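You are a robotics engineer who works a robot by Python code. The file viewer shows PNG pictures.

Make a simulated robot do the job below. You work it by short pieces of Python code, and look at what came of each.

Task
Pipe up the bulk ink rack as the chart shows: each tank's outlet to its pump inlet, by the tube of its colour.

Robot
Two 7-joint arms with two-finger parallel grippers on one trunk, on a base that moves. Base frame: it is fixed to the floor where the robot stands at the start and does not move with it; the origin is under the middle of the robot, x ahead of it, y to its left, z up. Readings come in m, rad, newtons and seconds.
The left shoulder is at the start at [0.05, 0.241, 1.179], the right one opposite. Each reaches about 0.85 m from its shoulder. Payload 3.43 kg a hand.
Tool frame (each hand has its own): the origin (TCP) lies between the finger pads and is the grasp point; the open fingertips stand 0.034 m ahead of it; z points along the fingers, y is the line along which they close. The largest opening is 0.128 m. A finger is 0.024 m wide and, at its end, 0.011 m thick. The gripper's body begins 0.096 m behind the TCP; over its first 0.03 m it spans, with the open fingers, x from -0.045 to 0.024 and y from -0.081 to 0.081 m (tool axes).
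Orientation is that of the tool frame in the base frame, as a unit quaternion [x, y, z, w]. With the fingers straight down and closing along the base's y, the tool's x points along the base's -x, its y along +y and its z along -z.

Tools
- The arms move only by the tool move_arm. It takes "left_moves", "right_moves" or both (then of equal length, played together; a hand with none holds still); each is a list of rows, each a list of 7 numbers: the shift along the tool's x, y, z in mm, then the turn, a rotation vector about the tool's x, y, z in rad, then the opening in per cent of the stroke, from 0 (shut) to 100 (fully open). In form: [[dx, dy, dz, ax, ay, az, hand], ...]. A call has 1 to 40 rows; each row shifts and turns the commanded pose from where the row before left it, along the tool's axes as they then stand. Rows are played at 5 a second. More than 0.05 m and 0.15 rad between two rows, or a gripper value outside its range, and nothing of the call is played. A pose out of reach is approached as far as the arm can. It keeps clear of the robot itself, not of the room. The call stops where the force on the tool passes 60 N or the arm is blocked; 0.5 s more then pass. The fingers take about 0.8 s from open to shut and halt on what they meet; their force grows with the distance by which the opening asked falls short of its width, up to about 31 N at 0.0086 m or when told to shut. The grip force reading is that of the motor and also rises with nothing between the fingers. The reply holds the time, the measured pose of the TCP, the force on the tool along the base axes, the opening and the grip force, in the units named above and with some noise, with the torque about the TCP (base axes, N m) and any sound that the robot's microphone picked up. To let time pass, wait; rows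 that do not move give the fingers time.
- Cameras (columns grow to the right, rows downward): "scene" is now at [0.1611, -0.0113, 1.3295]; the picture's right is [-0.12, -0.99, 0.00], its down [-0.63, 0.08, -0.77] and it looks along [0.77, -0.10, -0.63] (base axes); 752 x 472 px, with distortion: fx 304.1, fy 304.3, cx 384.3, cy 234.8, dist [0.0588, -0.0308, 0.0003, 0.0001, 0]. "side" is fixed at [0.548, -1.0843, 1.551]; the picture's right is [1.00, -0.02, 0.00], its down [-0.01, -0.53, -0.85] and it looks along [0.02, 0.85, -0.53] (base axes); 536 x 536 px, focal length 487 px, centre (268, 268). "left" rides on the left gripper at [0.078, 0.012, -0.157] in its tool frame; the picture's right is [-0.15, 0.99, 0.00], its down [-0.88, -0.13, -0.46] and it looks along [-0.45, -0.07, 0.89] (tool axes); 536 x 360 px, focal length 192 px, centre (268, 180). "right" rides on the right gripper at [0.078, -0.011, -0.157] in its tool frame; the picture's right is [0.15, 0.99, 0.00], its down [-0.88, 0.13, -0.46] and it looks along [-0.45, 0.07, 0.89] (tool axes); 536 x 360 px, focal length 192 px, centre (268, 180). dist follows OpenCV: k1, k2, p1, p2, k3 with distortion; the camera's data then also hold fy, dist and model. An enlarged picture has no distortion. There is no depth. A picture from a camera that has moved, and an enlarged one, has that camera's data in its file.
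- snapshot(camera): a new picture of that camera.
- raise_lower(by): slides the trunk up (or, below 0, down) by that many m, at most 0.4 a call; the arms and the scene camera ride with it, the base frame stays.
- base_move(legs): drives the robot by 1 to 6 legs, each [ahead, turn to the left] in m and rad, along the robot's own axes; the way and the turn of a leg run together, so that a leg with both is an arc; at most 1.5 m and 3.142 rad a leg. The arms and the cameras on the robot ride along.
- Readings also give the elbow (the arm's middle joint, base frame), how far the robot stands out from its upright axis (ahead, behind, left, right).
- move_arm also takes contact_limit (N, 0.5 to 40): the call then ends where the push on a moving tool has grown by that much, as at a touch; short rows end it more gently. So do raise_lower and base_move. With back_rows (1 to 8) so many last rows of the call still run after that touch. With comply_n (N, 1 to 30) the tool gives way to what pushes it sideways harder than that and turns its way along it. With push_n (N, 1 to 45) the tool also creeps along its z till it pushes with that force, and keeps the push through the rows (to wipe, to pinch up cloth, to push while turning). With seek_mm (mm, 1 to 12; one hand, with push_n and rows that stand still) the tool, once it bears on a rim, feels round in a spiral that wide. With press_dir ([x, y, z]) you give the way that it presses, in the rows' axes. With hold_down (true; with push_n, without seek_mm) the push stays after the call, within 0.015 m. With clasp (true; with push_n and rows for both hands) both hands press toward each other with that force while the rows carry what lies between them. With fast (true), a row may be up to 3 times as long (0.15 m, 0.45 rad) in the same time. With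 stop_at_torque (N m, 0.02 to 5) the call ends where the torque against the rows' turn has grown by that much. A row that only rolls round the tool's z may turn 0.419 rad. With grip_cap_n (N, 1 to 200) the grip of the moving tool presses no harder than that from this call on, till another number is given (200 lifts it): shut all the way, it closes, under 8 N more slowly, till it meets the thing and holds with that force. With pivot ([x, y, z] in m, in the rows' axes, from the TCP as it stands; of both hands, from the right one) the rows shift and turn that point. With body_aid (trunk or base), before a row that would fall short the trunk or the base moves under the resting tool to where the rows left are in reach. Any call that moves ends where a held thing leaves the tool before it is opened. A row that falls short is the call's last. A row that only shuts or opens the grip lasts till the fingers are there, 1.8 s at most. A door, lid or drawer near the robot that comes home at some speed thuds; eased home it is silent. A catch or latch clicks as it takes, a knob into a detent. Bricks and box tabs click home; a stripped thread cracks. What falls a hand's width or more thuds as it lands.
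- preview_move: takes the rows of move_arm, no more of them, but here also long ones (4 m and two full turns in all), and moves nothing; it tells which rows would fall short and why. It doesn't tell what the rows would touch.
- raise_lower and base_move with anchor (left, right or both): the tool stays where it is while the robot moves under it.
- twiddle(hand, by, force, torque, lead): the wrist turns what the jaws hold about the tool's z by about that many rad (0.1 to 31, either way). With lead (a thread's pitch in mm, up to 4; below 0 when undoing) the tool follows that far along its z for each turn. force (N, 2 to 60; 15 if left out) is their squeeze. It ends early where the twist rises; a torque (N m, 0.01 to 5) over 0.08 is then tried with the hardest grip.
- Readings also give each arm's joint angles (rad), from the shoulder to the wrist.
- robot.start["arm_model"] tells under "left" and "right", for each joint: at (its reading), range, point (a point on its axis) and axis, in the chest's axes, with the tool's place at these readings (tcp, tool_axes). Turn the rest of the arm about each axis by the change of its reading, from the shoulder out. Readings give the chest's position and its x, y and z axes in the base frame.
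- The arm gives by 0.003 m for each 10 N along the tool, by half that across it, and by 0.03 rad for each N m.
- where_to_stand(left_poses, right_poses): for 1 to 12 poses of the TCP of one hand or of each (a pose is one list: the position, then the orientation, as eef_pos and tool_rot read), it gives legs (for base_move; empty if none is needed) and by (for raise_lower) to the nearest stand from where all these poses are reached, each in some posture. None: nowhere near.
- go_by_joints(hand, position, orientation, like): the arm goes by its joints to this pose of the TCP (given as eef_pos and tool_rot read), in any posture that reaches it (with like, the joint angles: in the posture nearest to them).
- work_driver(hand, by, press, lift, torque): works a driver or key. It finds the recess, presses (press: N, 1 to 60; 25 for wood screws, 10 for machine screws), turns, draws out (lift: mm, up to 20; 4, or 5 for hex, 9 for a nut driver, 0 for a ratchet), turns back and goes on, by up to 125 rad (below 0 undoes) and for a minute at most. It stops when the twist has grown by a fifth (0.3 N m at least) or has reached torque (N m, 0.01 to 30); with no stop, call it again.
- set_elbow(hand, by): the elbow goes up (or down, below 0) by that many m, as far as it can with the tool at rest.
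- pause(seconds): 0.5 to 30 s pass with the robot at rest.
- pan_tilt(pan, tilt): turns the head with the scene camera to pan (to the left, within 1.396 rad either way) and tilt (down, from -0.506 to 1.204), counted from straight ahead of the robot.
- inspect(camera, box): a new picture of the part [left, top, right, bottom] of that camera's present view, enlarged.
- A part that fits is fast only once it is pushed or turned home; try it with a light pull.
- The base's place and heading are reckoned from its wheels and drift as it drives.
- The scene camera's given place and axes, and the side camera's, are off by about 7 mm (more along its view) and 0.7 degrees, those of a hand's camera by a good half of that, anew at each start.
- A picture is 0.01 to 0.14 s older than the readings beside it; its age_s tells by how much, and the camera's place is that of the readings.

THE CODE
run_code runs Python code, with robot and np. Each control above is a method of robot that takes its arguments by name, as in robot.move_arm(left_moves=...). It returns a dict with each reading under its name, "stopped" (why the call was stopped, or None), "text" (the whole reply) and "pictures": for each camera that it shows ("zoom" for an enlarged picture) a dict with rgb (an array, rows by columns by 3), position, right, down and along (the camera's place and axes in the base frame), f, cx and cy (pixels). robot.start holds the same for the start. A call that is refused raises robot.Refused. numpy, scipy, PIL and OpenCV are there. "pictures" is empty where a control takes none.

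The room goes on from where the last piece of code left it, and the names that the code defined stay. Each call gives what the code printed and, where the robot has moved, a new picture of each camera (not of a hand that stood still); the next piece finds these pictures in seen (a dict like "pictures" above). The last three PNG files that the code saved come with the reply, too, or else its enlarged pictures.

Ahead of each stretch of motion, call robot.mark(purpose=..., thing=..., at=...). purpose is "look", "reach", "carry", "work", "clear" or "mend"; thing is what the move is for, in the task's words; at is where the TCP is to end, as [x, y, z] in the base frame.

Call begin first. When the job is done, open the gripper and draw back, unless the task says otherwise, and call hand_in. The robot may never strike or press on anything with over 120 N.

Request:
begin()

```text
The code runs in /workdir/runs/start0.
clock: 0.0
left_eef_pos: [0.3033, 0.0356, 1.2401]
left_tool_rot: [-0.001, 1.0, 0.0, 0.0]
left_ft_force: [-0.2, -0.1, -0.6]
left_ft_torque: [0.0, 0.01, 0.02]
left_opening: 0.1281
left_finger_force: 0.1
left_joint angles: [2.129, 0.272, -1.194, 1.662, 2.211, -1.977, 1.632]
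left_elbow: [0.3061, 0.3067, 1.3469]
right_eef_pos: [0.2479, -0.5677, 1.0001]
right_tool_rot: [-0.001, 1.0, -0.001, 0.0]
right_ft_force: [-0.3, -0.6, -0.2]
right_ft_torque: [-0.01, 0.0, 0.01]
right_opening: 0.1276
right_finger_force: 0.0
right_joint angles: [2.007, 0.082, 1.672, 1.908, 1.194, 1.309, 1.223]
right_elbow: [0.3309, -0.2906, 1.3057]
trunk travel left (down, up): [-0.35, 0.051]
robot x, y, heading: [0.0014, -0.001, 0.0]
stands out: [0.399, 0.28, 0.37, 0.648]
chest position: [-0.0005, 0.0003, 1.1787]
chest axes: [[1.0, 0.0, 0.0], [0.0, 1.0, 0.0], [0.0, 0.0, 1.0]]
head pan, tilt: [-0.124, 0.686]
at 0 s; pictures: scene, right, left, side
```

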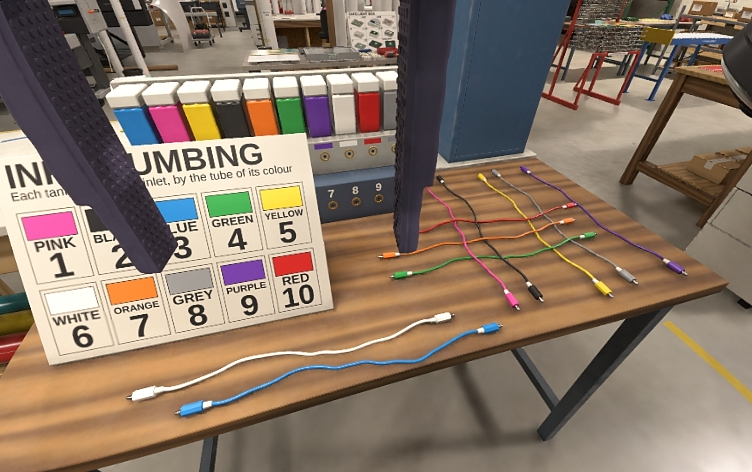

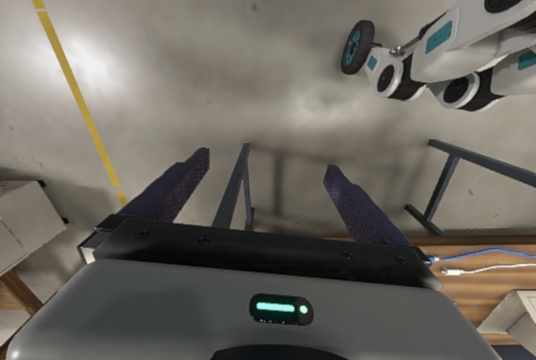

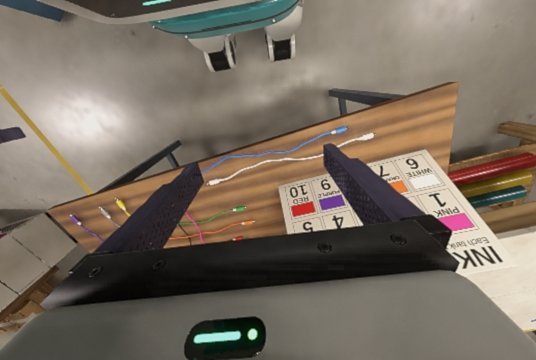

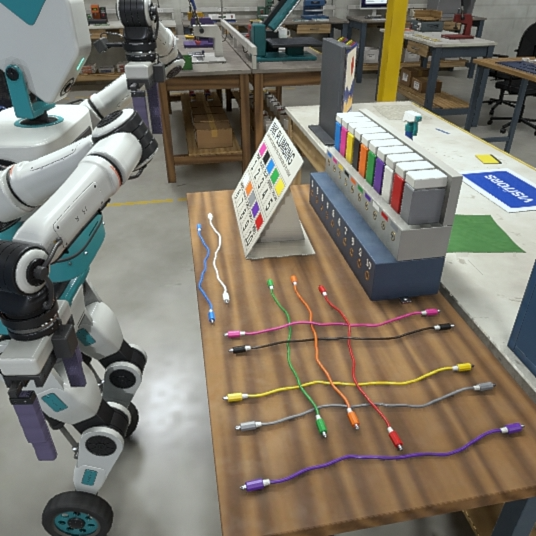

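```python
import json
from PIL import Image
print(robot.start.keys())
print(robot.start['arm_model'])
for c,p in robot.start['pictures'].items():
    print(c,{k:v for k,v in p.items() if k!='rgb'})
r=robot.inspect(camera='side',box=[290,90,470,320]); Image.fromarray(r['pictures']['zoom']['rgb']).save('a.png'); print(r['text'])
r=robot.inspect(camera='side',box=[180,260,536,520]); Image.fromarray(r['pictures']['zoom']['rgb']).save('b.png')
r=robot.inspect(camera='scene',box=[280,60,440,240]); Image.fromarray(r['pictures']['zoom']['rgb']).save('c.png')
print({k:v for k,v in r['pictures']['zoom'].items() if k!='rgb'}, r['pictures']['zoom']['rgb'].shape)
```

```text
dict_keys(['stopped', 'text', 'clock', 'left_eef_pos', 'left_tool_rot', 'left_ft_force', 'left_ft_torque', 'left_opening', 'left_finger_force', 'left_joint angles', 'left_elbow', 'right_eef_pos', 'right_tool_rot', 'right_ft_force', 'right_ft_torque', 'right_opening', 'right_finger_force', 'right_joint angles', 'right_elbow', 'trunk travel left (down, up)', 'robot x, y, heading', 'stands out', 'chest position', 'chest axes', 'head pan, tilt', 'pictures', 'arm_model'])
{'left': {'at': [2.13, 0.27227, -1.1945, 1.66086, 2.21151, -1.97763, 1.63241], 'range': [[-1.15192, 2.96706], [-0.40143, 2.56563], [-2.56563, 2.56563], [0.03491, 2.51327], [-2.86234, 2.86234], [-2.00713, 2.00713], [-3.00197, 3.00197]], 'point': [[0.05, 0.1768, 0.0], [0.05, 0.2412, 0.0], [0.1259, 0.2662, 0.0475], [0.3034, 0.3066, 0.1673], [0.3143, 0.2224, 0.2163], [0.3028, 0.0354, 0.2972], [0.3028, 0.0354, 0.2422]], 'axis': [[0.0, -1.0, 0.0], [-0.5306, 0.0, 0.8476], [-0.8164, -0.2688, -0.511], [0.5772, -0.354, -0.7359], [0.0565, 0.9163, -0.3964], [-0.9981, 0.0615, -0.0001], [-0.0001, 0.0008, 1.0]], 'slides': [False, False, False, False, False, False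, False], 'tcp': [0.3028, 0.0352, 0.0612], 'tool_axes': [[-1.0, -0.0001, -0.0001], [-0.0001, 1.0, -0.0008], [0.0001, -0.0008, -1.0]]}, 'right': {'at': [2.0073, 0.08255, 1.6722, 1.90852, 1.19363, 1.30882, 1.22313], 'range': [[-1.15192, 2.96706], [-0.40143, 2.56563], [-2.56563, 2.56563], [0.03491, 2.51327], [-2.86234, 2.86234], [-2.00713, 2.00713], [-3.00197, 3.00197]], 'point': [[0.05, -0.1767, 0.0], [0.05, -0.2411, 0.0], [0.134, -0.2488, 0.0392], [0.3293, -0.2866, 0.1281], [0.3146, -0.3819, 0.1104], [0.2475, -0.5671, 0.0576], [0.2475, -0.5671, 0.0026]], 'axis': [[0.0, -1.0, 0.0], [0.4229, 0.0, -0.9062], [0.9031, -0.0825, 0.4214], [0.4282, 0.1009, -0.898], [-0.329, -0.9081, -0.2589], [0.9402, -0.3406, 0.0], [0.0, -0.0001, -1.0]], 'slides': [False, False, False, False, False, False, False], 'tcp': [0.2475, -0.5672, -0.1784], 'tool_axes': [[-1.0, -0.0001, 0.0], [-0.0001, 1.0, -0.0001], [0.0, -0.0001, -1.0]]}}
scene {'position': array([ 0.1611, -0.0113,  1.3295]), 'right': array([-0.1233, -0.9924,  0.    ]), 'down': array([-0.6292,  0.0782, -0.7733]), 'along': array([ 0.7674, -0.0954, -0.634 ]), 'f': 304.1, 'cx': 384.3, 'cy': 234.8, 'fy': 304.3, 'dist': array([ 0.0588, -0.0308,  0.0003,  0.0001,  0.    ]), 'model': 'radial', 'age_s': 0.091}
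right {'position': array([ 0.1688, -0.5797,  1.1578]), 'right': array([-1.466e-01,  9.892e-01,  4.000e-04]), 'down': array([0.8798, 0.1302, 0.4571]), 'along': array([ 0.4521,  0.0674, -0.8894]), 'f': 191.6, 'cx': 268.0, 'cy': 180.0, 'age_s': 0.066}
left {'position': array([0.2249, 0.0457, 1.398 ]), 'right': array([ 1.455e-01,  9.893e-01, -1.000e-04]), 'down': array([ 0.8805, -0.1295,  0.456 ]), 'along': array([ 0.4511, -0.0664, -0.8899]), 'f': 191.6, 'cx': 268.0, 'cy': 180.0, 'age_s': 0.098}
side {'position': array([ 0.548 , -1.0843,  1.551 ]), 'right': array([ 0.9998, -0.0195,  0.    ]), 'down': array([-0.0103, -0.5269, -0.8499]), 'along': array([ 0.0166,  0.8497, -0.527 ]), 'f': 487.3, 'cx': 268.0, 'cy': 268.0, 'age_s': 0.069}
2.33 times; it has an f, cx and cy of its own
{'position': array([ 0.1611, -0.0113,  1.3295]), 'right': array([-0.1233, -0.9924,  0.    ]), 'down': array([-0.6292,  0.0782, -0.7733]), 'along': array([ 0.7674, -0.0954, -0.634 ]), 'f': 809.2, 'cx': 439.9, 'cy': 457.7, 'age_s': 0.091} (472, 752, 3)
at 0 s; pictures: a.png, b.png, c.png
```

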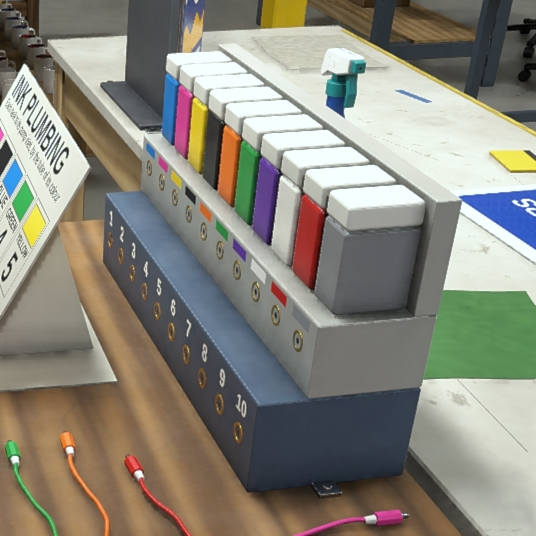

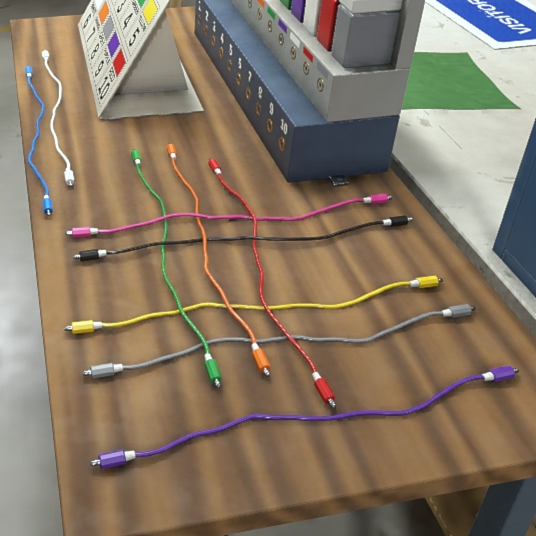

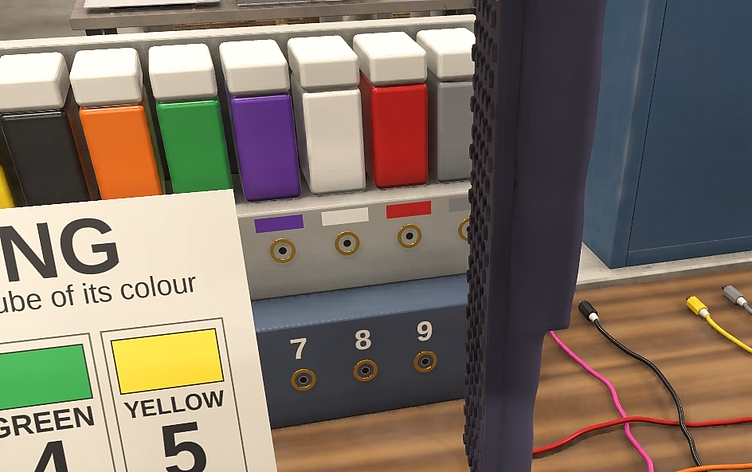

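```python
def zoom(cam,box,name=None):
    r=robot.inspect(camera=cam,box=box); p=r['pictures']['zoom']
    if name: Image.fromarray(p['rgb']).save(name)
    return p
z1=zoom('side',[220,410,310,500],'a.png')
z2=zoom('side',[320,205,410,295],'b.png')
z3=zoom('scene',[100,350,260,450],'c.png')
```

```text
at 0 s; pictures: a.png, b.png, c.png
```

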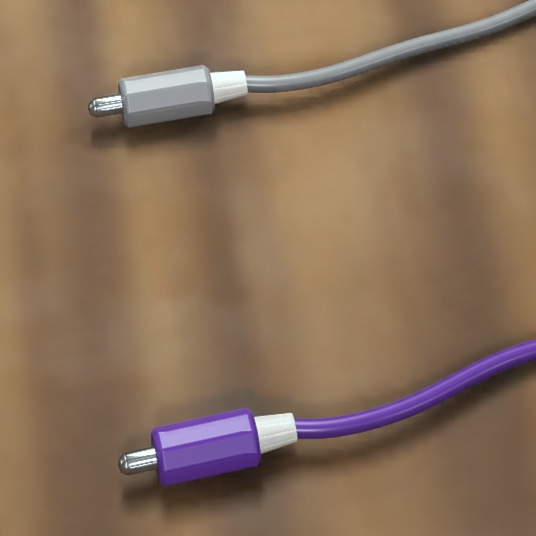

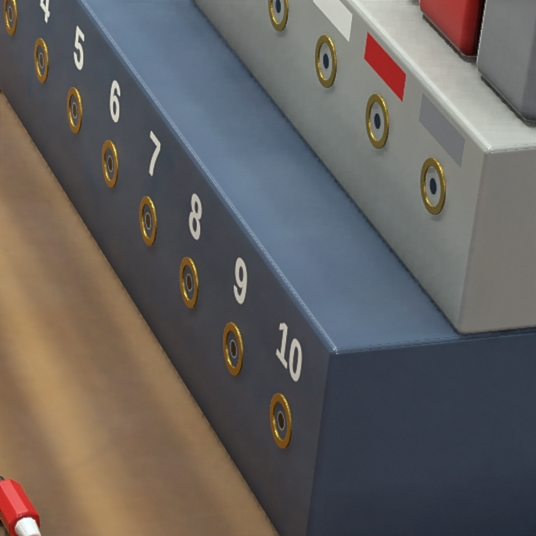

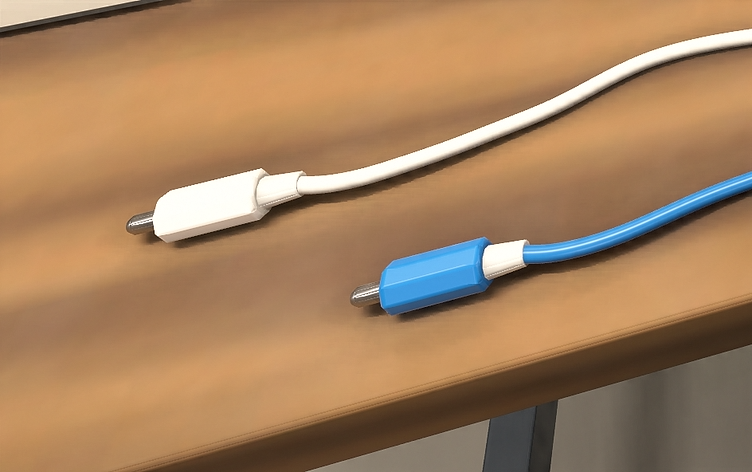

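```python
import cv2
from scipy.spatial.transform import Rotation as Rot
def ray(p,u,v):
    if 'dist' in p and p.get('dist') is not None and np.any(p['dist']):
        K=np.array([[p['f'],0,p['cx']],[0,p.get('fy',p['f']),p['cy']],[0,0,1]])
        x,y=cv2.undistortPoints(np.array([[[u,v]]],float),K,np.array(p['dist'],float))[0,0]
    else:
        x=(u-p['cx'])/p['f']; y=(v-p['cy'])/p['f']
    d=np.array(p['along'])+x*np.array(p['right'])+y*np.array(p['down'])
    return np.array(p['position'],float),d/np.linalg.norm(d)
def proj(p,X):
    d=np.array(X,float)-p['position']
    z=d@p['along']; x=d@p['right']/z; y=d@p['down']/z
    if 'dist' in p and p.get('dist') is not None and np.any(p['dist']):
        k1,k2,p1,p2,k3=p['dist']; r2=x*x+y*y; s=1+k1*r2+k2*r2**2+k3*r2**3
        x,y=x*s+2*p1*x*y+p2*(r2+2*x*x), y*s+p1*(r2+2*y*y)+2*p2*x*y
    return np.array([p['cx']+p['f']*x,p['cy']+p.get('fy',p['f'])*y])
def tri(rays):
    A=np.zeros((3,3));b=np.zeros(3)
    for o,d in rays:
        M=np.eye(3)-np.outer(d,d);A+=M;b+=M@o
    X=np.linalg.solve(A,b)
    return X,[float(np.linalg.norm(np.cross(X-o,d))) for o,d in rays]
def onz(p,u,v,z):
    o,d=ray(p,u,v); return o+d*(z-o[2])/d[2]
np.set_printoptions(precision=4,suppress=True,linewidth=150)
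S0=robot.start['pictures']['scene']; D0=robot.start['pictures']['side']
pairs={'purple near':((680,270),(256,485)),'purple far':((527,171),(512,429)),'grey near':((626,275),(247,426)),'grey far':((495,174),(484,387)),
'yellow near':((602,287),(234,397)),'yellow far':((481,177),(464,367)),'black near':((535,292),(239,349)),'black far':((441,179),(444,326)),
'pink near':((512,300),(234,334)),'blue R':((491,328),(211,315)),'blue L':((191,409),(199,227)),'white R':((443,317),(226,297)),'white L':((144,394),(210,216)),
'green L':((401,275),(270,284)),'green R':((589,236),(321,426)),'orange L':((389,256),(294,280)),'orange R':((569,222),(353,419)),'red R':((572,205),(395,438))}
for k,(a,b) in pairs.items():
    print(k,*tri([ray(S0,*a),ray(D0,*b)]))
zs=zoom('scene',[280,60,440,240])
for k,(a,b) in {'in7':((303,380),(148,221)),'in8':((365,370),(189,283)),'in9':((425,361),(233,349)),'out7':((283,251),(278,5)),'out8':((347,243),(326,61)),'out9':((409,236),(377,121))}.items():
    print(k,*tri([ray(zs,*a),ray(z2,*b)]))
z4=zoom('side',[215,105,375,265],'a.png')
z5=zoom('scene',[0,120,376,380],'b.png')
```

```text
purple near [ 0.5287 -0.6391  0.8878] [0.011092568106370942, 0.01109256810637097]
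purple far [ 0.9595 -0.5468  0.8888] [0.00904389321126501, 0.009043893211265345]
grey near [ 0.5203 -0.5253  0.8884] [0.003526972295729491, 0.0035269722957294272]
grey far [ 0.9552 -0.4461  0.8859] [0.00653548297060822, 0.006535482970608038]
yellow near [ 0.4964 -0.4595  0.8888] [0.0028139257226292794, 0.002813925722629337]
yellow far [ 0.9365 -0.3951  0.8888] [0.005706980678313885, 0.005706980678313817]
black near [ 0.5004 -0.3315  0.889 ] [0.004127210928530963, 0.00412721092853088]
black far [ 0.937  -0.2734  0.8914] [0.006260905725299031, 0.0062609057252991365]
pink near [ 0.4884 -0.2825  0.8878] [0.004037539799554631, 0.004037539799554526]
blue R [ 0.435  -0.2203  0.8916] [0.004142528489621062, 0.004142528489621105]
blue L [0.3666 0.2232 0.8865] [0.0005439797625326417, 0.0005439797625325768]
white R [ 0.4651 -0.1488  0.8898] [0.003302483969497619, 0.0033024839694976937]
white L [0.394  0.2923 0.8892] [0.0005970056001867987, 0.0005970056001866683]
green L [ 0.5703 -0.0942  0.8886] [0.0026683975507382604, 0.002668397550738501]
green R [ 0.6427 -0.5311  0.889 ] [0.00674044844385685, 0.006740448443857104]
orange L [ 0.6295 -0.0779  0.8878] [0.003742523847595604, 0.003742523847595611]
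orange R [ 0.6984 -0.5185  0.8891] [0.007685712636927091, 0.0076857126369271785]
red R [ 0.7593 -0.5628  0.8935] [0.007591813519774122, 0.00759181351977411]
in7 [0.7707 0.0363 0.9308] [0.0029467309668825855, 0.0029467309668826246]
in8 [ 0.7796 -0.0191  0.931 ] [0.0029286859525230278, 0.0029286859525230755]
in9 [ 0.7883 -0.0742  0.9312] [0.0033217011290920797, 0.0033217011290918924]
out7 [0.8191 0.0428 1.0311] [0.0030995364921778774, 0.003099536492177593]
out8 [ 0.8283 -0.0119  1.031 ] [0.0030407222575906255, 0.0030407222575905544]
out9 [ 0.837  -0.0666  1.0308] [0.003325011064148922, 0.003325011064149049]
at 0 s; pictures: a.png, b.png
```

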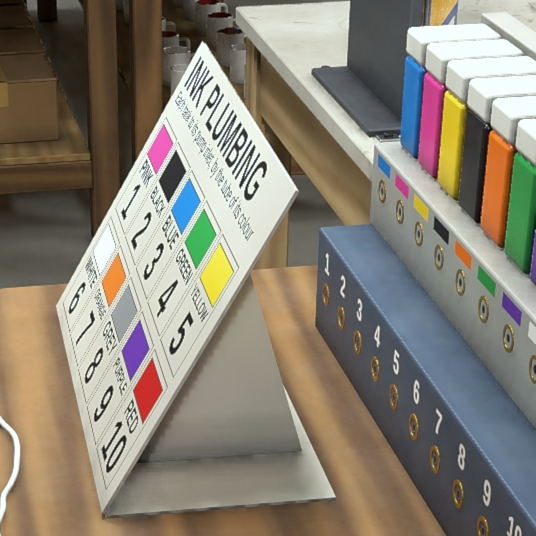

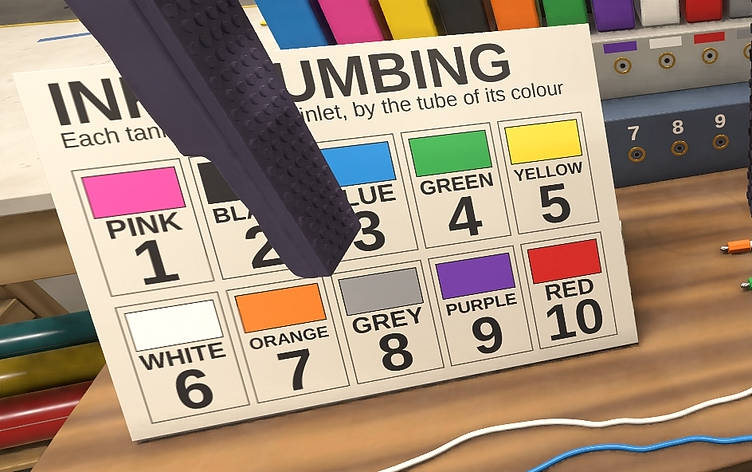

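```python
for k,(a,b) in {'chart TR':((585,24),(298,191)),'chart TL':((15,73),(204,41)),'chart BR':((638,343),(104,516)),'chart BL':((132,440),(56,305))}.items():
    print(k,*tri([ray(z5,*a),ray(z4,*b)]))
print('foot back R',onz(z4,334,498,0.882), 'foot front R',onz(z4,104,517,0.882),'strut bottom back',onz(z4,301,450,0.884),'strut bottom front',onz(z4,137,461,0.884))
za=zoom('side',[290,90,470,320])
print('rack front R bottom',onz(za,249,490,0.88),'back R',onz(za,405,473,0.88),'front L',onz(za,104,263,0.88))
for k,a in {'tbl near L':(187,193),'tbl near R':(222,535),'tbl far':(440,295),'tbl far2':(535,420),'tbl right':(535,496)}.items(): print(k,onz(D0,*a,0.88))
print(onz(S0,728,285,0.88),onz(S0,535,157,0.88),onz(S0,0,470,0.88))
th=np.radians(9.1); n=np.array([np.cos(th),np.sin(th),0]); l=np.array([-np.sin(th),np.cos(th),0])
O=np.array([0.7707,0.0363,0.0])
def rk(X): X=np.array(X)-O; return np.array([X@n,X@l,X[2]])
for k,(a,b) in {'chart TR':((585,24),(298,191)),'chart TL':((15,73),(204,41)),'chart BR':((638,343),(104,516)),'chart BL':((132,440),(56,305))}.items():
    print(k,rk(tri([ray(z5,*a),ray(z4,*b)])[0]))
print(rk(onz(z4,334,498,0.882)),rk(onz(z4,301,450,0.884)))
def onplane(p,u,v,P,N):
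    o,d=ray(p,u,v); return o+d*((np.array(P)-o)@N)/(d@N)
for nm,uv in {'base top front R':(258,405),'base top front L':(106,194),'in1':(111,243),'in10':(238,432)}.items(): print(nm,rk(onplane(za,*uv,O,n)))
for nm,uv in {'up top front R':(321,327),'up bottom front R':(307,398),'out1':(150,163),'out10':(298,341),'uptopL':(143,133)}.items(): print(nm,rk(onplane(za,*uv,O+0.049*n,n)))
Rend=onz(za,249,490,0.88)
for nm,uv in {'back top':(460,200),'tank top front':(345,205),'tank bottom front':(330,313)}.items(): print(nm,rk(onplane(za,*uv,Rend,l)))
```

```text
chart TR [0.6575 0.0572 1.1444] [0.0009493932624434331, 0.000949393262443834]
chart TL [0.603  0.465  1.1468] [1.6087074221006155e-05, 1.608707422093842e-05]
chart BR [0.5095 0.038  0.8821] [0.0021421434738717357, 0.002142143473871826]
chart BL [0.4552 0.4529 0.8872] [0.0007376202980211173, 0.0007376202980211087]
foot back R [0.6982 0.0662 0.882 ] foot front R [0.511  0.0395 0.882 ] strut bottom back [0.6777 0.1451 0.884 ] strut bottom front [0.5373 0.1283 0.884 ]
rack front R bottom [ 0.8114 -0.1517  0.88  ] back R [ 0.979  -0.1248  0.88  ] front L [0.7158 0.4065 0.88  ]
tbl near L [0.2973 0.4976 0.88  ]
tbl near R [ 0.4916 -0.7038  0.88  ]
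tbl far [ 0.9792 -0.1333  0.88  ]
tbl far2 [ 1.0234 -0.5128  0.88  ]
tbl right [ 0.9541 -0.6543  0.88  ]
[ 0.4757 -0.7086  0.88  ] [ 1.0473 -0.6251  0.88  ] [0.3148 0.4419 0.88  ]
chart TR [-0.1085  0.0385  1.1444]
chart TL [-0.0978  0.4498  1.1468]
chart BR [-0.2576  0.043   0.8821]
chart BL [-0.2457  0.4612  0.8872]
[-0.0669  0.041   0.882 ] [-0.0746  0.1221  0.884 ]
base top front R [ 0.     -0.2087  0.9919]
base top front L [-0.      0.3657  0.987 ]
in1 [0.     0.3279 0.9306]
in10 [ 0.     -0.1709  0.9376]
up top front R [ 0.049  -0.213   1.0725]
up bottom front R [ 0.049  -0.2083  0.9941]
out1 [0.049  0.3317 1.0397]
out10 [ 0.049  -0.1718  1.0364]
uptopL [0.049  0.3716 1.0677]
back top [ 0.1739 -0.1921  1.1782]
tank top front [ 0.0637 -0.1921  1.1811]
tank bottom front [ 0.0666 -0.1921  1.0749]
at 0 s; pictures: 011_zoom.png
```

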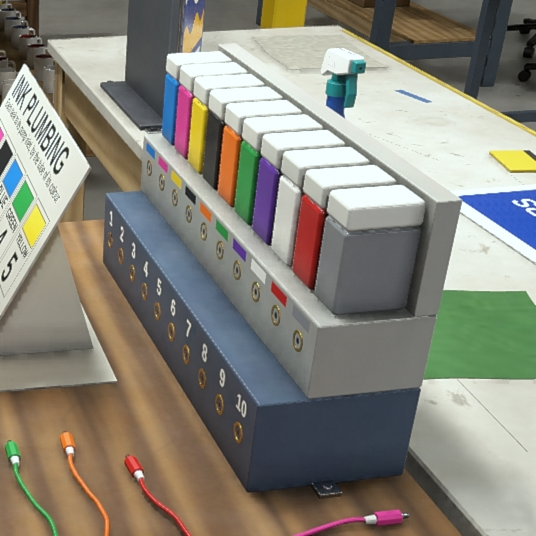

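```python
import time
z6=zoom('side',[0,230,220,536],'a.png')
z7=zoom('side',[70,0,220,150],'b.png')
z8=zoom('left',[130,0,400,180],'c.png')
```

```text
at 0 s; pictures: a.png, b.png, c.png
```

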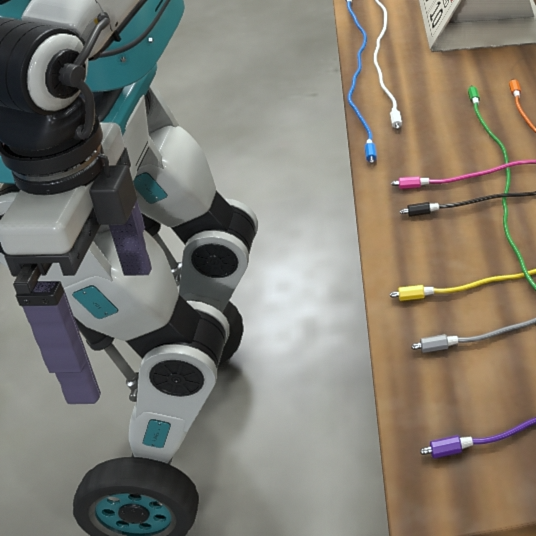

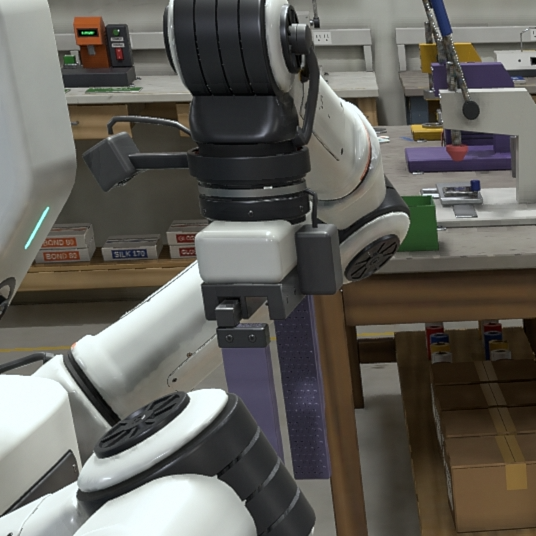

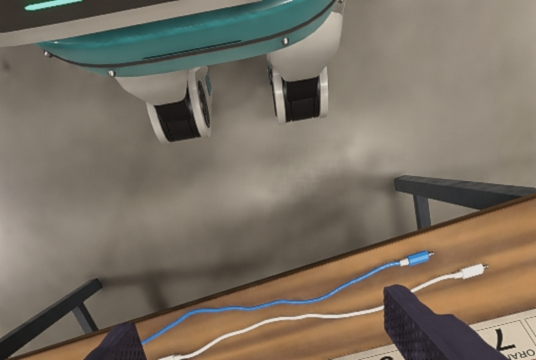

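```python
from PIL import ImageDraw
def T_of(r,h):
    T=np.eye(4); T[:3,:3]=Rot.from_quat(r[h+'_tool_rot']).as_matrix(); T[:3,3]=r[h+'_eef_pos']; return T
def ap(T,x): return T[:3,:3]@np.array(x,float)+T[:3,3]
def draw(p,pts,name=None,col=(255,0,0),im=None,r=3):
    im=im or Image.fromarray(p['rgb']); d=ImageDraw.Draw(im)
    for X in pts:
        u,v=proj(p,X); d.line([u-r,v,u+r,v],fill=col); d.line([u,v-r,u,v+r],fill=col)
    if name: im.save(name)
    return im
def fpts(T,op): return [ap(T,[sx*0.012,sy*(op/2+t),0.034]) for sx in(-1,1) for sy in(-1,1) for t in(0,0.011)]
st=robot.start
TL=T_of(st,'left');TR=T_of(st,'right')
a=zoom('scene',[100,205,225,285]); b=zoom('scene',[345,190,470,270]); 
ia=draw(a,fpts(TL,0.128)); ib=draw(b,fpts(TL,0.128))
im=Image.new('RGB',(1504,472)); im.paste(ia,(0,0)); im.paste(ib,(752,0)); im.save('a.png')
c=zoom('side',[100,70,190,160]); d=zoom('side',[0,375,95,470])
ic=draw(c,fpts(TL,0.128)); id_=draw(d,fpts(TR,0.128))
im=Image.new('RGB',(1072,536)); im.paste(ic,(0,0)); im.paste(id_,(536,0)); im.save('b.png')
e=zoom('left',[160,120,360,250]); f=zoom('right',[170,120,370,250])
ie=draw(e,fpts(TL,0.128)); if_=draw(f,fpts(TR,0.128))
im=Image.new('RGB',(1072,360)); im.paste(ie,(0,0)); im.paste(if_,(536,0)); im.save('c.png')
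F0=dict(sa=a,sb=b,dc=c,dd=d,le=e,rf=f)
```

```text
at 0 s; pictures: a.png, b.png, c.png
```

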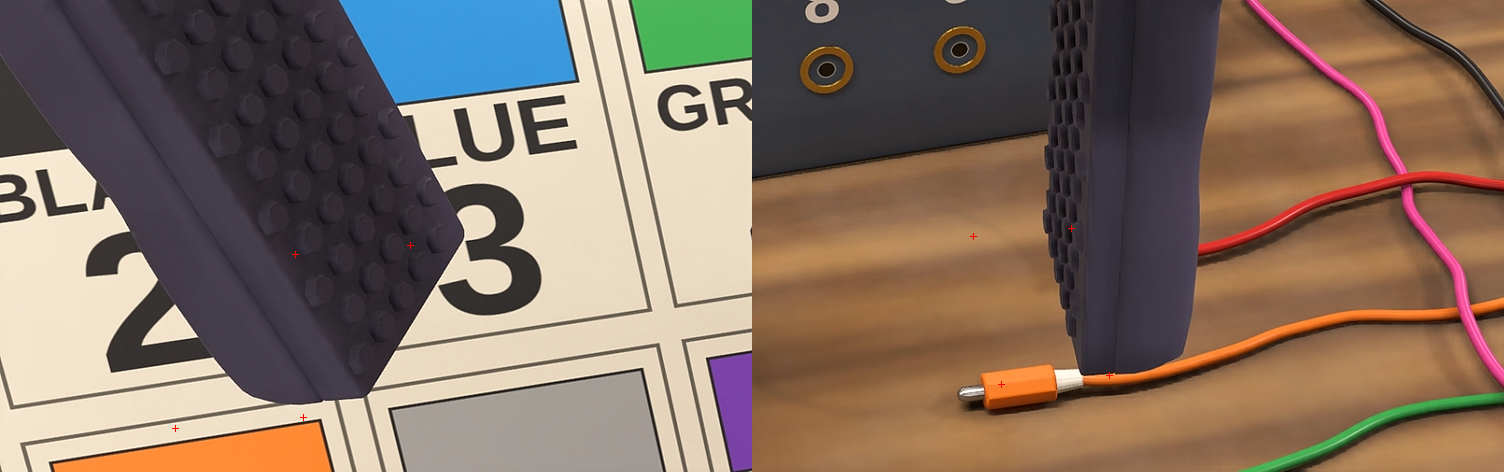

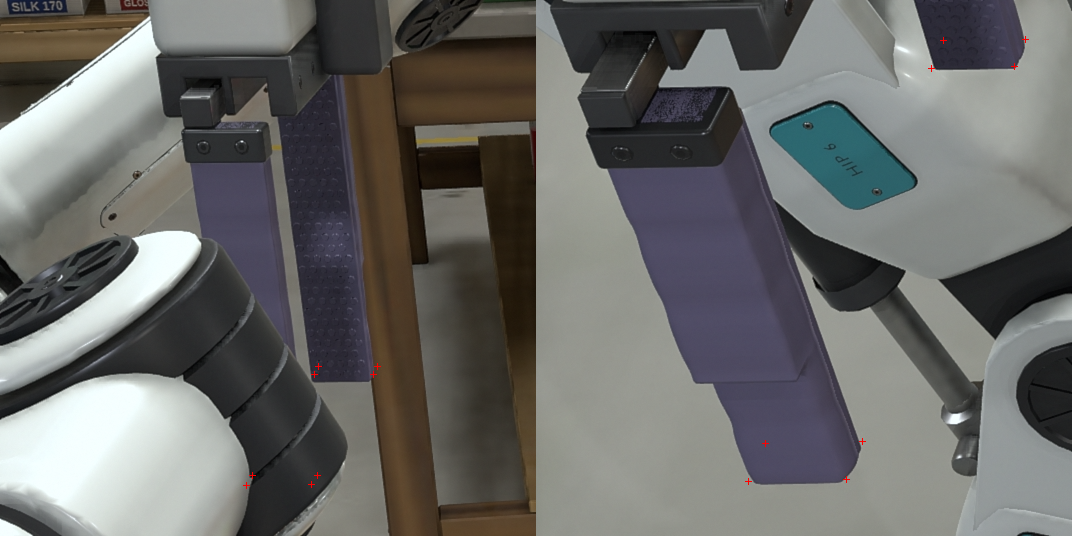

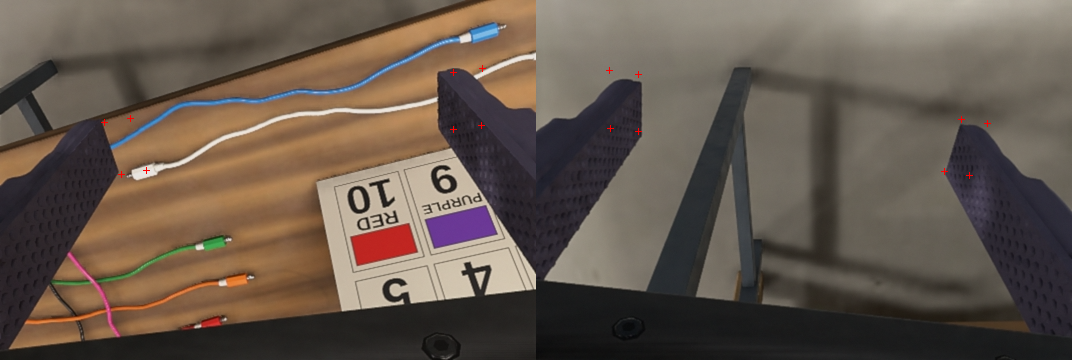

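```python
a=zoom('side',[275,295,365,365],'a.png'); b=zoom('side',[285,360,395,455],'b.png'); c=zoom('scene',[430,195,590,285],'c.png')
```

```text
at 0 s; pictures: a.png, b.png, c.png
```

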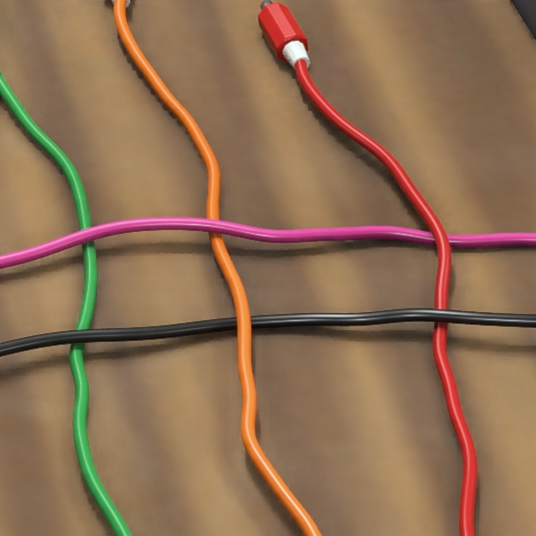

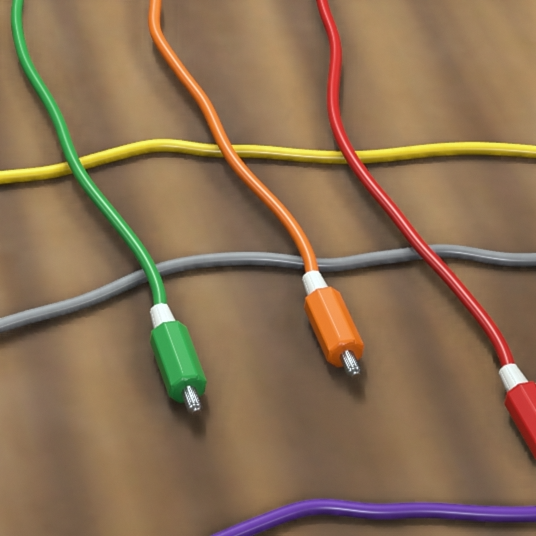

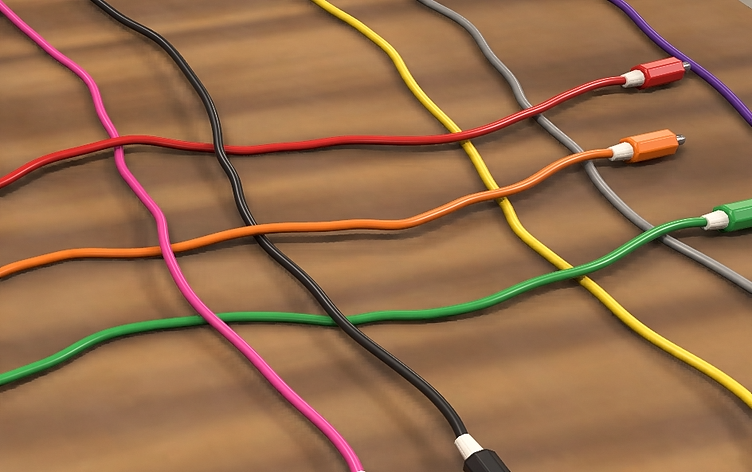

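```python
pts={'tip':(119,464),'front':(157,457),'rear':(256,437),'boot':(297,427)}
P={k:onz(z1,*v,0.888) for k,v in pts.items()}
print({k:round(float(np.linalg.norm(v-P['tip'])),4) for k,v in P.items()})
dist=(P['front']-z1['position'])@z1['along']; print(dist,z1['f'],dist/z1['f'])
Image.fromarray(z1['rgb'][380:510,100:330]).resize((1150,650),Image.BICUBIC).save('a.png')
for nm,uv,y in [('knee R',(217,375),-0.12),('thigh top front',(160,255),-0.14),('thigh R2',(180,295),-0.14),('wheel centre',(135,510),-0.22),('wheel front',(198,505),-0.21),('chest bottom front',(155,65),0.0),('chest front',(183,20),0.05),('L thigh front',(180,128),0.12),('L knee',(257,222),0.12)]:
    print(nm,onplane(z6,*uv,[0,y,0],np.array([0,1.,0])))
z9=zoom('side',[0,100,200,420],'b.png')
```

```text
{'tip': 0.0, 'front': 0.0097, 'rear': 0.0351, 'boot': 0.0459}
0.729803826052666 2902.4 0.0002514483965175944
knee R [ 0.1381 -0.12    0.3417]
thigh top front [ 0.1041 -0.14    0.6397]
thigh R2 [ 0.1188 -0.14    0.5551]
wheel centre [-0.0154 -0.22    0.1168]
wheel front [ 0.09   -0.21    0.1117]
chest bottom front [0.1036 0.     0.8869]
chest front [0.1401 0.05   0.935 ]
L thigh front [0.0725 0.12   0.6856]
L knee [0.1764 0.12   0.4688]
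at 0 s; pictures: a.png, b.png
```

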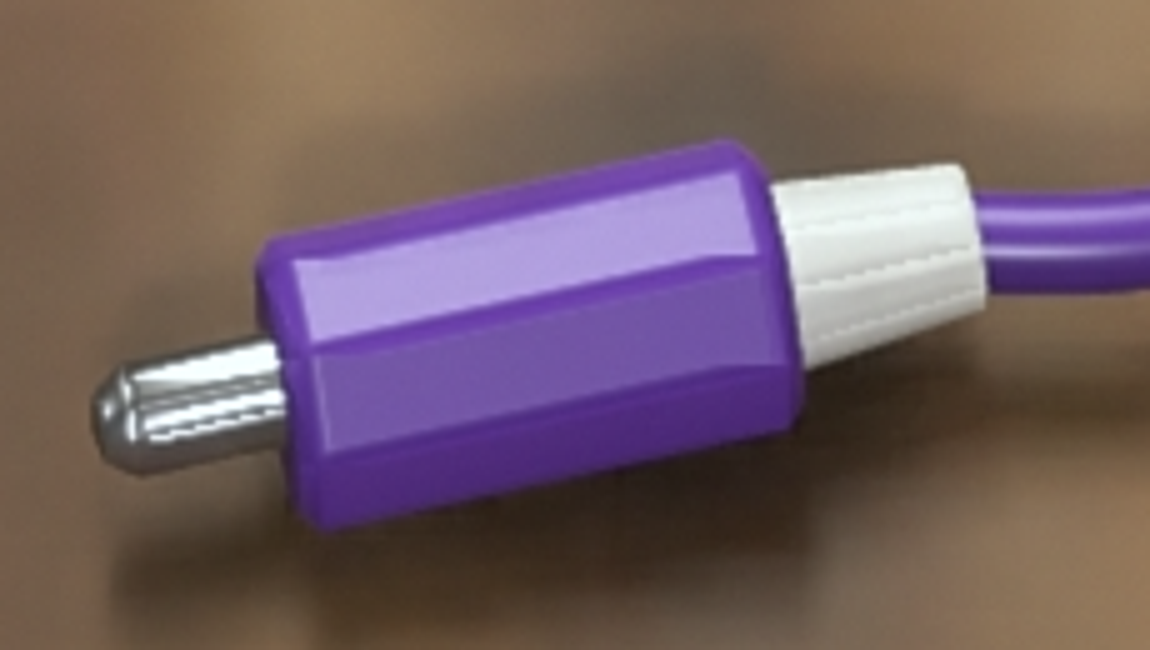

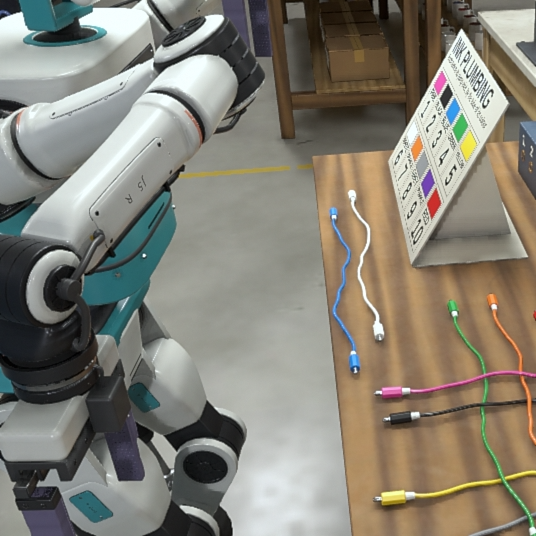

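```python
from scipy.optimize import minimize, least_squares
from scipy.spatial import ConvexHull
BL,BW,TIP,BOOT=0.026,0.014,0.010,0.010
def projv(p,X):
    d=np.asarray(X,float)-p['position']; z=d@p['along']
    return np.stack([p['cx']+p['f']*(d@p['right'])/z,p['cy']+p['f']*(d@p['down'])/z],-1)
def plug_frame(ax,roll=0.0):
    ax=np.array(ax,float);ax/=np.linalg.norm(ax); y=np.cross([0,0,1.],ax);y/=np.linalg.norm(y); z=np.cross(ax,y)
    return ax,y*np.cos(roll)+z*np.sin(roll),z*np.cos(roll)-y*np.sin(roll)
def ringpts(C,fr,s,r,nn=8,ph=np.pi/8):
    t=ph+np.arange(nn)*2*np.pi/nn
    return C+s*fr[0]+r*(np.outer(np.cos(t),fr[1])+np.outer(np.sin(t),fr[2]))
RB=BW/2/np.cos(np.pi/8)
def plug_parts(C,ax,roll=0):
    fr=plug_frame(ax,roll); C=np.array(C,float)
    body=np.vstack([ringpts(C,fr,BL/2,RB-.001),ringpts(C,fr,BL/2-.001,RB),ringpts(C,fr,-BL/2+.001,RB),ringpts(C,fr,-BL/2,RB-.001)])
    boot=np.vstack([ringpts(C,fr,-BL/2,.0048,12),ringpts(C,fr,-BL/2-BOOT,.0036,12)])
    tip=np.vstack([ringpts(C,fr,BL/2,.0026,12),ringpts(C,fr,BL/2+TIP-.0015,.0026,12),ringpts(C,fr,BL/2+TIP,.0013,12)])
    return body,boot,tip
def hull2(p,P):
    q=projv(p,P); return q[ConvexHull(q).vertices]
def soft(poly,U,V,s=0.8):
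    e=np.roll(poly,-1,0)-poly; L=np.linalg.norm(e,axis=1); ok=L>1e-6; nrm=np.stack([e[ok,1],-e[ok,0]],1)/L[ok,None]
    d=np.max((U[...,None]-poly[ok,0])*nrm[:,0]+(V[...,None]-poly[ok,1])*nrm[:,1],-1)
    return 1/(1+np.exp(np.clip(d/s,-30,30)))
def likeness(rgb,col):
    hsv=cv2.cvtColor(cv2.GaussianBlur(rgb,(0,0),0.7),cv2.COLOR_RGB2HSV).astype(float); H,S,V=hsv[...,0]*2,hsv[...,1]/255,hsv[...,2]/255
    sg=lambda x:1/(1+np.exp(-np.clip(x,-30,30)))
    hd=lambda h0:np.abs((H-h0+180)%360-180)
    if col=='white': return sg((0.25-S)/0.03)*sg((V-0.45)/0.03)
    if col=='grey': return sg((0.2-S)/0.03)*sg((V-0.15)/0.03)
    if col=='black': return sg((0.27-S)/0.03)*sg((0.5-V)/0.03)
    if col=='orange': return sg((S-0.68)/0.03)*sg((V-0.5)/0.04)*sg((20-hd(24))/3)
    if col=='yellow': return sg((H-41)/1.5)*sg((75-H)/3)*sg((S-0.35)/0.04)
    if col=='red': return sg((15-hd(357))/2)*sg((S-0.4)/0.04)
    if col=='pink': return sg((30-hd(325))/3)*sg((S-0.25)/0.04)
    if col=='purple': return sg((50-hd(275))/3)*sg((S-0.2)/0.04)
    if col=='blue': return sg((40-hd(208))/3)*sg((S-0.2)/0.04)
    if col=='green': return sg((60-hd(130))/3)*sg((S-0.2)/0.04)
SIZE={'scene':(752,472),'side':(536,536),'left':(536,360),'right':(536,360)}
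def zoom_at(cam,base,X,k=6.0):
    W,H=SIZE[cam]; u,v=proj(base,X); w,h=W/k/2,H/k/2
    u=np.clip(u,w,W-w); v=np.clip(v,h,H-h)
    return zoom(cam,[int(u-w),int(v-h),int(u+w),int(v+h)])
def fit_plug(p,col,C0,yaw0,search=0.012):
    C0=np.array(C0,float); c=projv(p,C0); sc=p['f']/((C0-p['position'])@p['along']); R=int(sc*(0.03+search))
    H,W=p['rgb'].shape[:2]; u0,u1,v0,v1=max(0,int(c[0])-R),min(W,int(c[0])+R),max(0,int(c[1])-R),min(H,int(c[1])+R)
    rgb=np.ascontiguousarray(p['rgb'][v0:v1,u0:u1]); stp=2 if R>90 else 1
    Lk=likeness(rgb,col)[::stp,::stp]*2-1; Lw=likeness(rgb,'white')[::stp,::stp]*2-1
    V,U=np.mgrid[v0:v1:stp,u0:u1:stp]; U=U+0.5;V=V+0.5
    def cost(x,s=1.0):
        C=C0+np.array([x[0],x[1],0])*1e-3; y=yaw0+x[2]*0.05; ax=np.array([np.cos(y),np.sin(y),0])
        body,boot,tip=plug_parts(C,ax); mb=soft(hull2(p,body),U,V,s); mo=soft(hull2(p,boot),U,V,s)
        if ax@(p['position']-C)<0: mb=mb*(1-mo)
        else: mo=mo*(1-mb)
        return -float((mb*Lk).sum()+(mo*Lw).sum())
    g=np.arange(-search*1e3,search*1e3+.1,4) if search>0 else [0]
    x0=min(([i,j,0] for i in g for j in g),key=lambda x:cost(x,2.0)); x0=np.array(x0,float)
    r=minimize(cost,x0,method='Nelder-Mead',options=dict(initial_simplex=np.vstack([x0,x0+np.eye(3)*2.5]),xatol=0.03,fatol=0.5))
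    return C0+np.array([r.x[0],r.x[1],0])*1e-3,yaw0+r.x[2]*0.05
def plug_tile(p,C,ax,size=250,half=0.033,roll=0,label=None):
    c=projv(p,C); sc=p['f']/((np.array(C)-p['position'])@p['along']); R=sc*half; k=size/(2*R)
    im=Image.fromarray(p['rgb']).transform((size,size),Image.EXTENT,(c[0]-R,c[1]-R,c[0]+R,c[1]+R),Image.BICUBIC); d=ImageDraw.Draw(im)
    for P in plug_parts(C,ax,roll):
        q=(hull2(p,P)-(c-R))*k; d.line([tuple(x) for x in q]+[tuple(q[0])],fill=(0,255,255))
    if label: d.text((3,3),label,fill=(255,255,255))
    return im
def montage(ims,name,cols=5):
    w=max(i.width for i in ims);h=max(i.height for i in ims); rows=(len(ims)+cols-1)//cols
    M=Image.new('RGB',(w*min(cols,len(ims)),h*rows))
    for i,im in enumerate(ims): M.paste(im,((i%cols)*w,(i//cols)*h))
    M.save(name)
yaws={'near':np.pi+0.16,'far':0.16,'L':np.pi/2+0.16,'R':-np.pi/2+0.16}
pairs['pink far']=(None,(431,312)); pairs['red L']=(None,(323,290))
OBS={};t0=time.time(); tiles={'scene':[],'side':[]}
for k,(a,b) in pairs.items():
    col,e=k.split()
    for cam,base,uv in (('scene',S0,a),('side',D0,b)):
        if uv is None: continue
        C0=onz(base,*uv,0.888); p=zoom_at(cam,base,C0); C,y=fit_plug(p,col,C0,yaws[e],0.008)
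        OBS[(k,cam)]=(C,y,p); tiles[cam].append(plug_tile(p,C,[np.cos(y),np.sin(y),0],label=k))
montage(tiles['scene'],'a.png',6);montage(tiles['side'],'b.png',6);print(time.time()-t0)
```

```text
77.3439564704895
at 0 s; pictures: a.png, b.png
```

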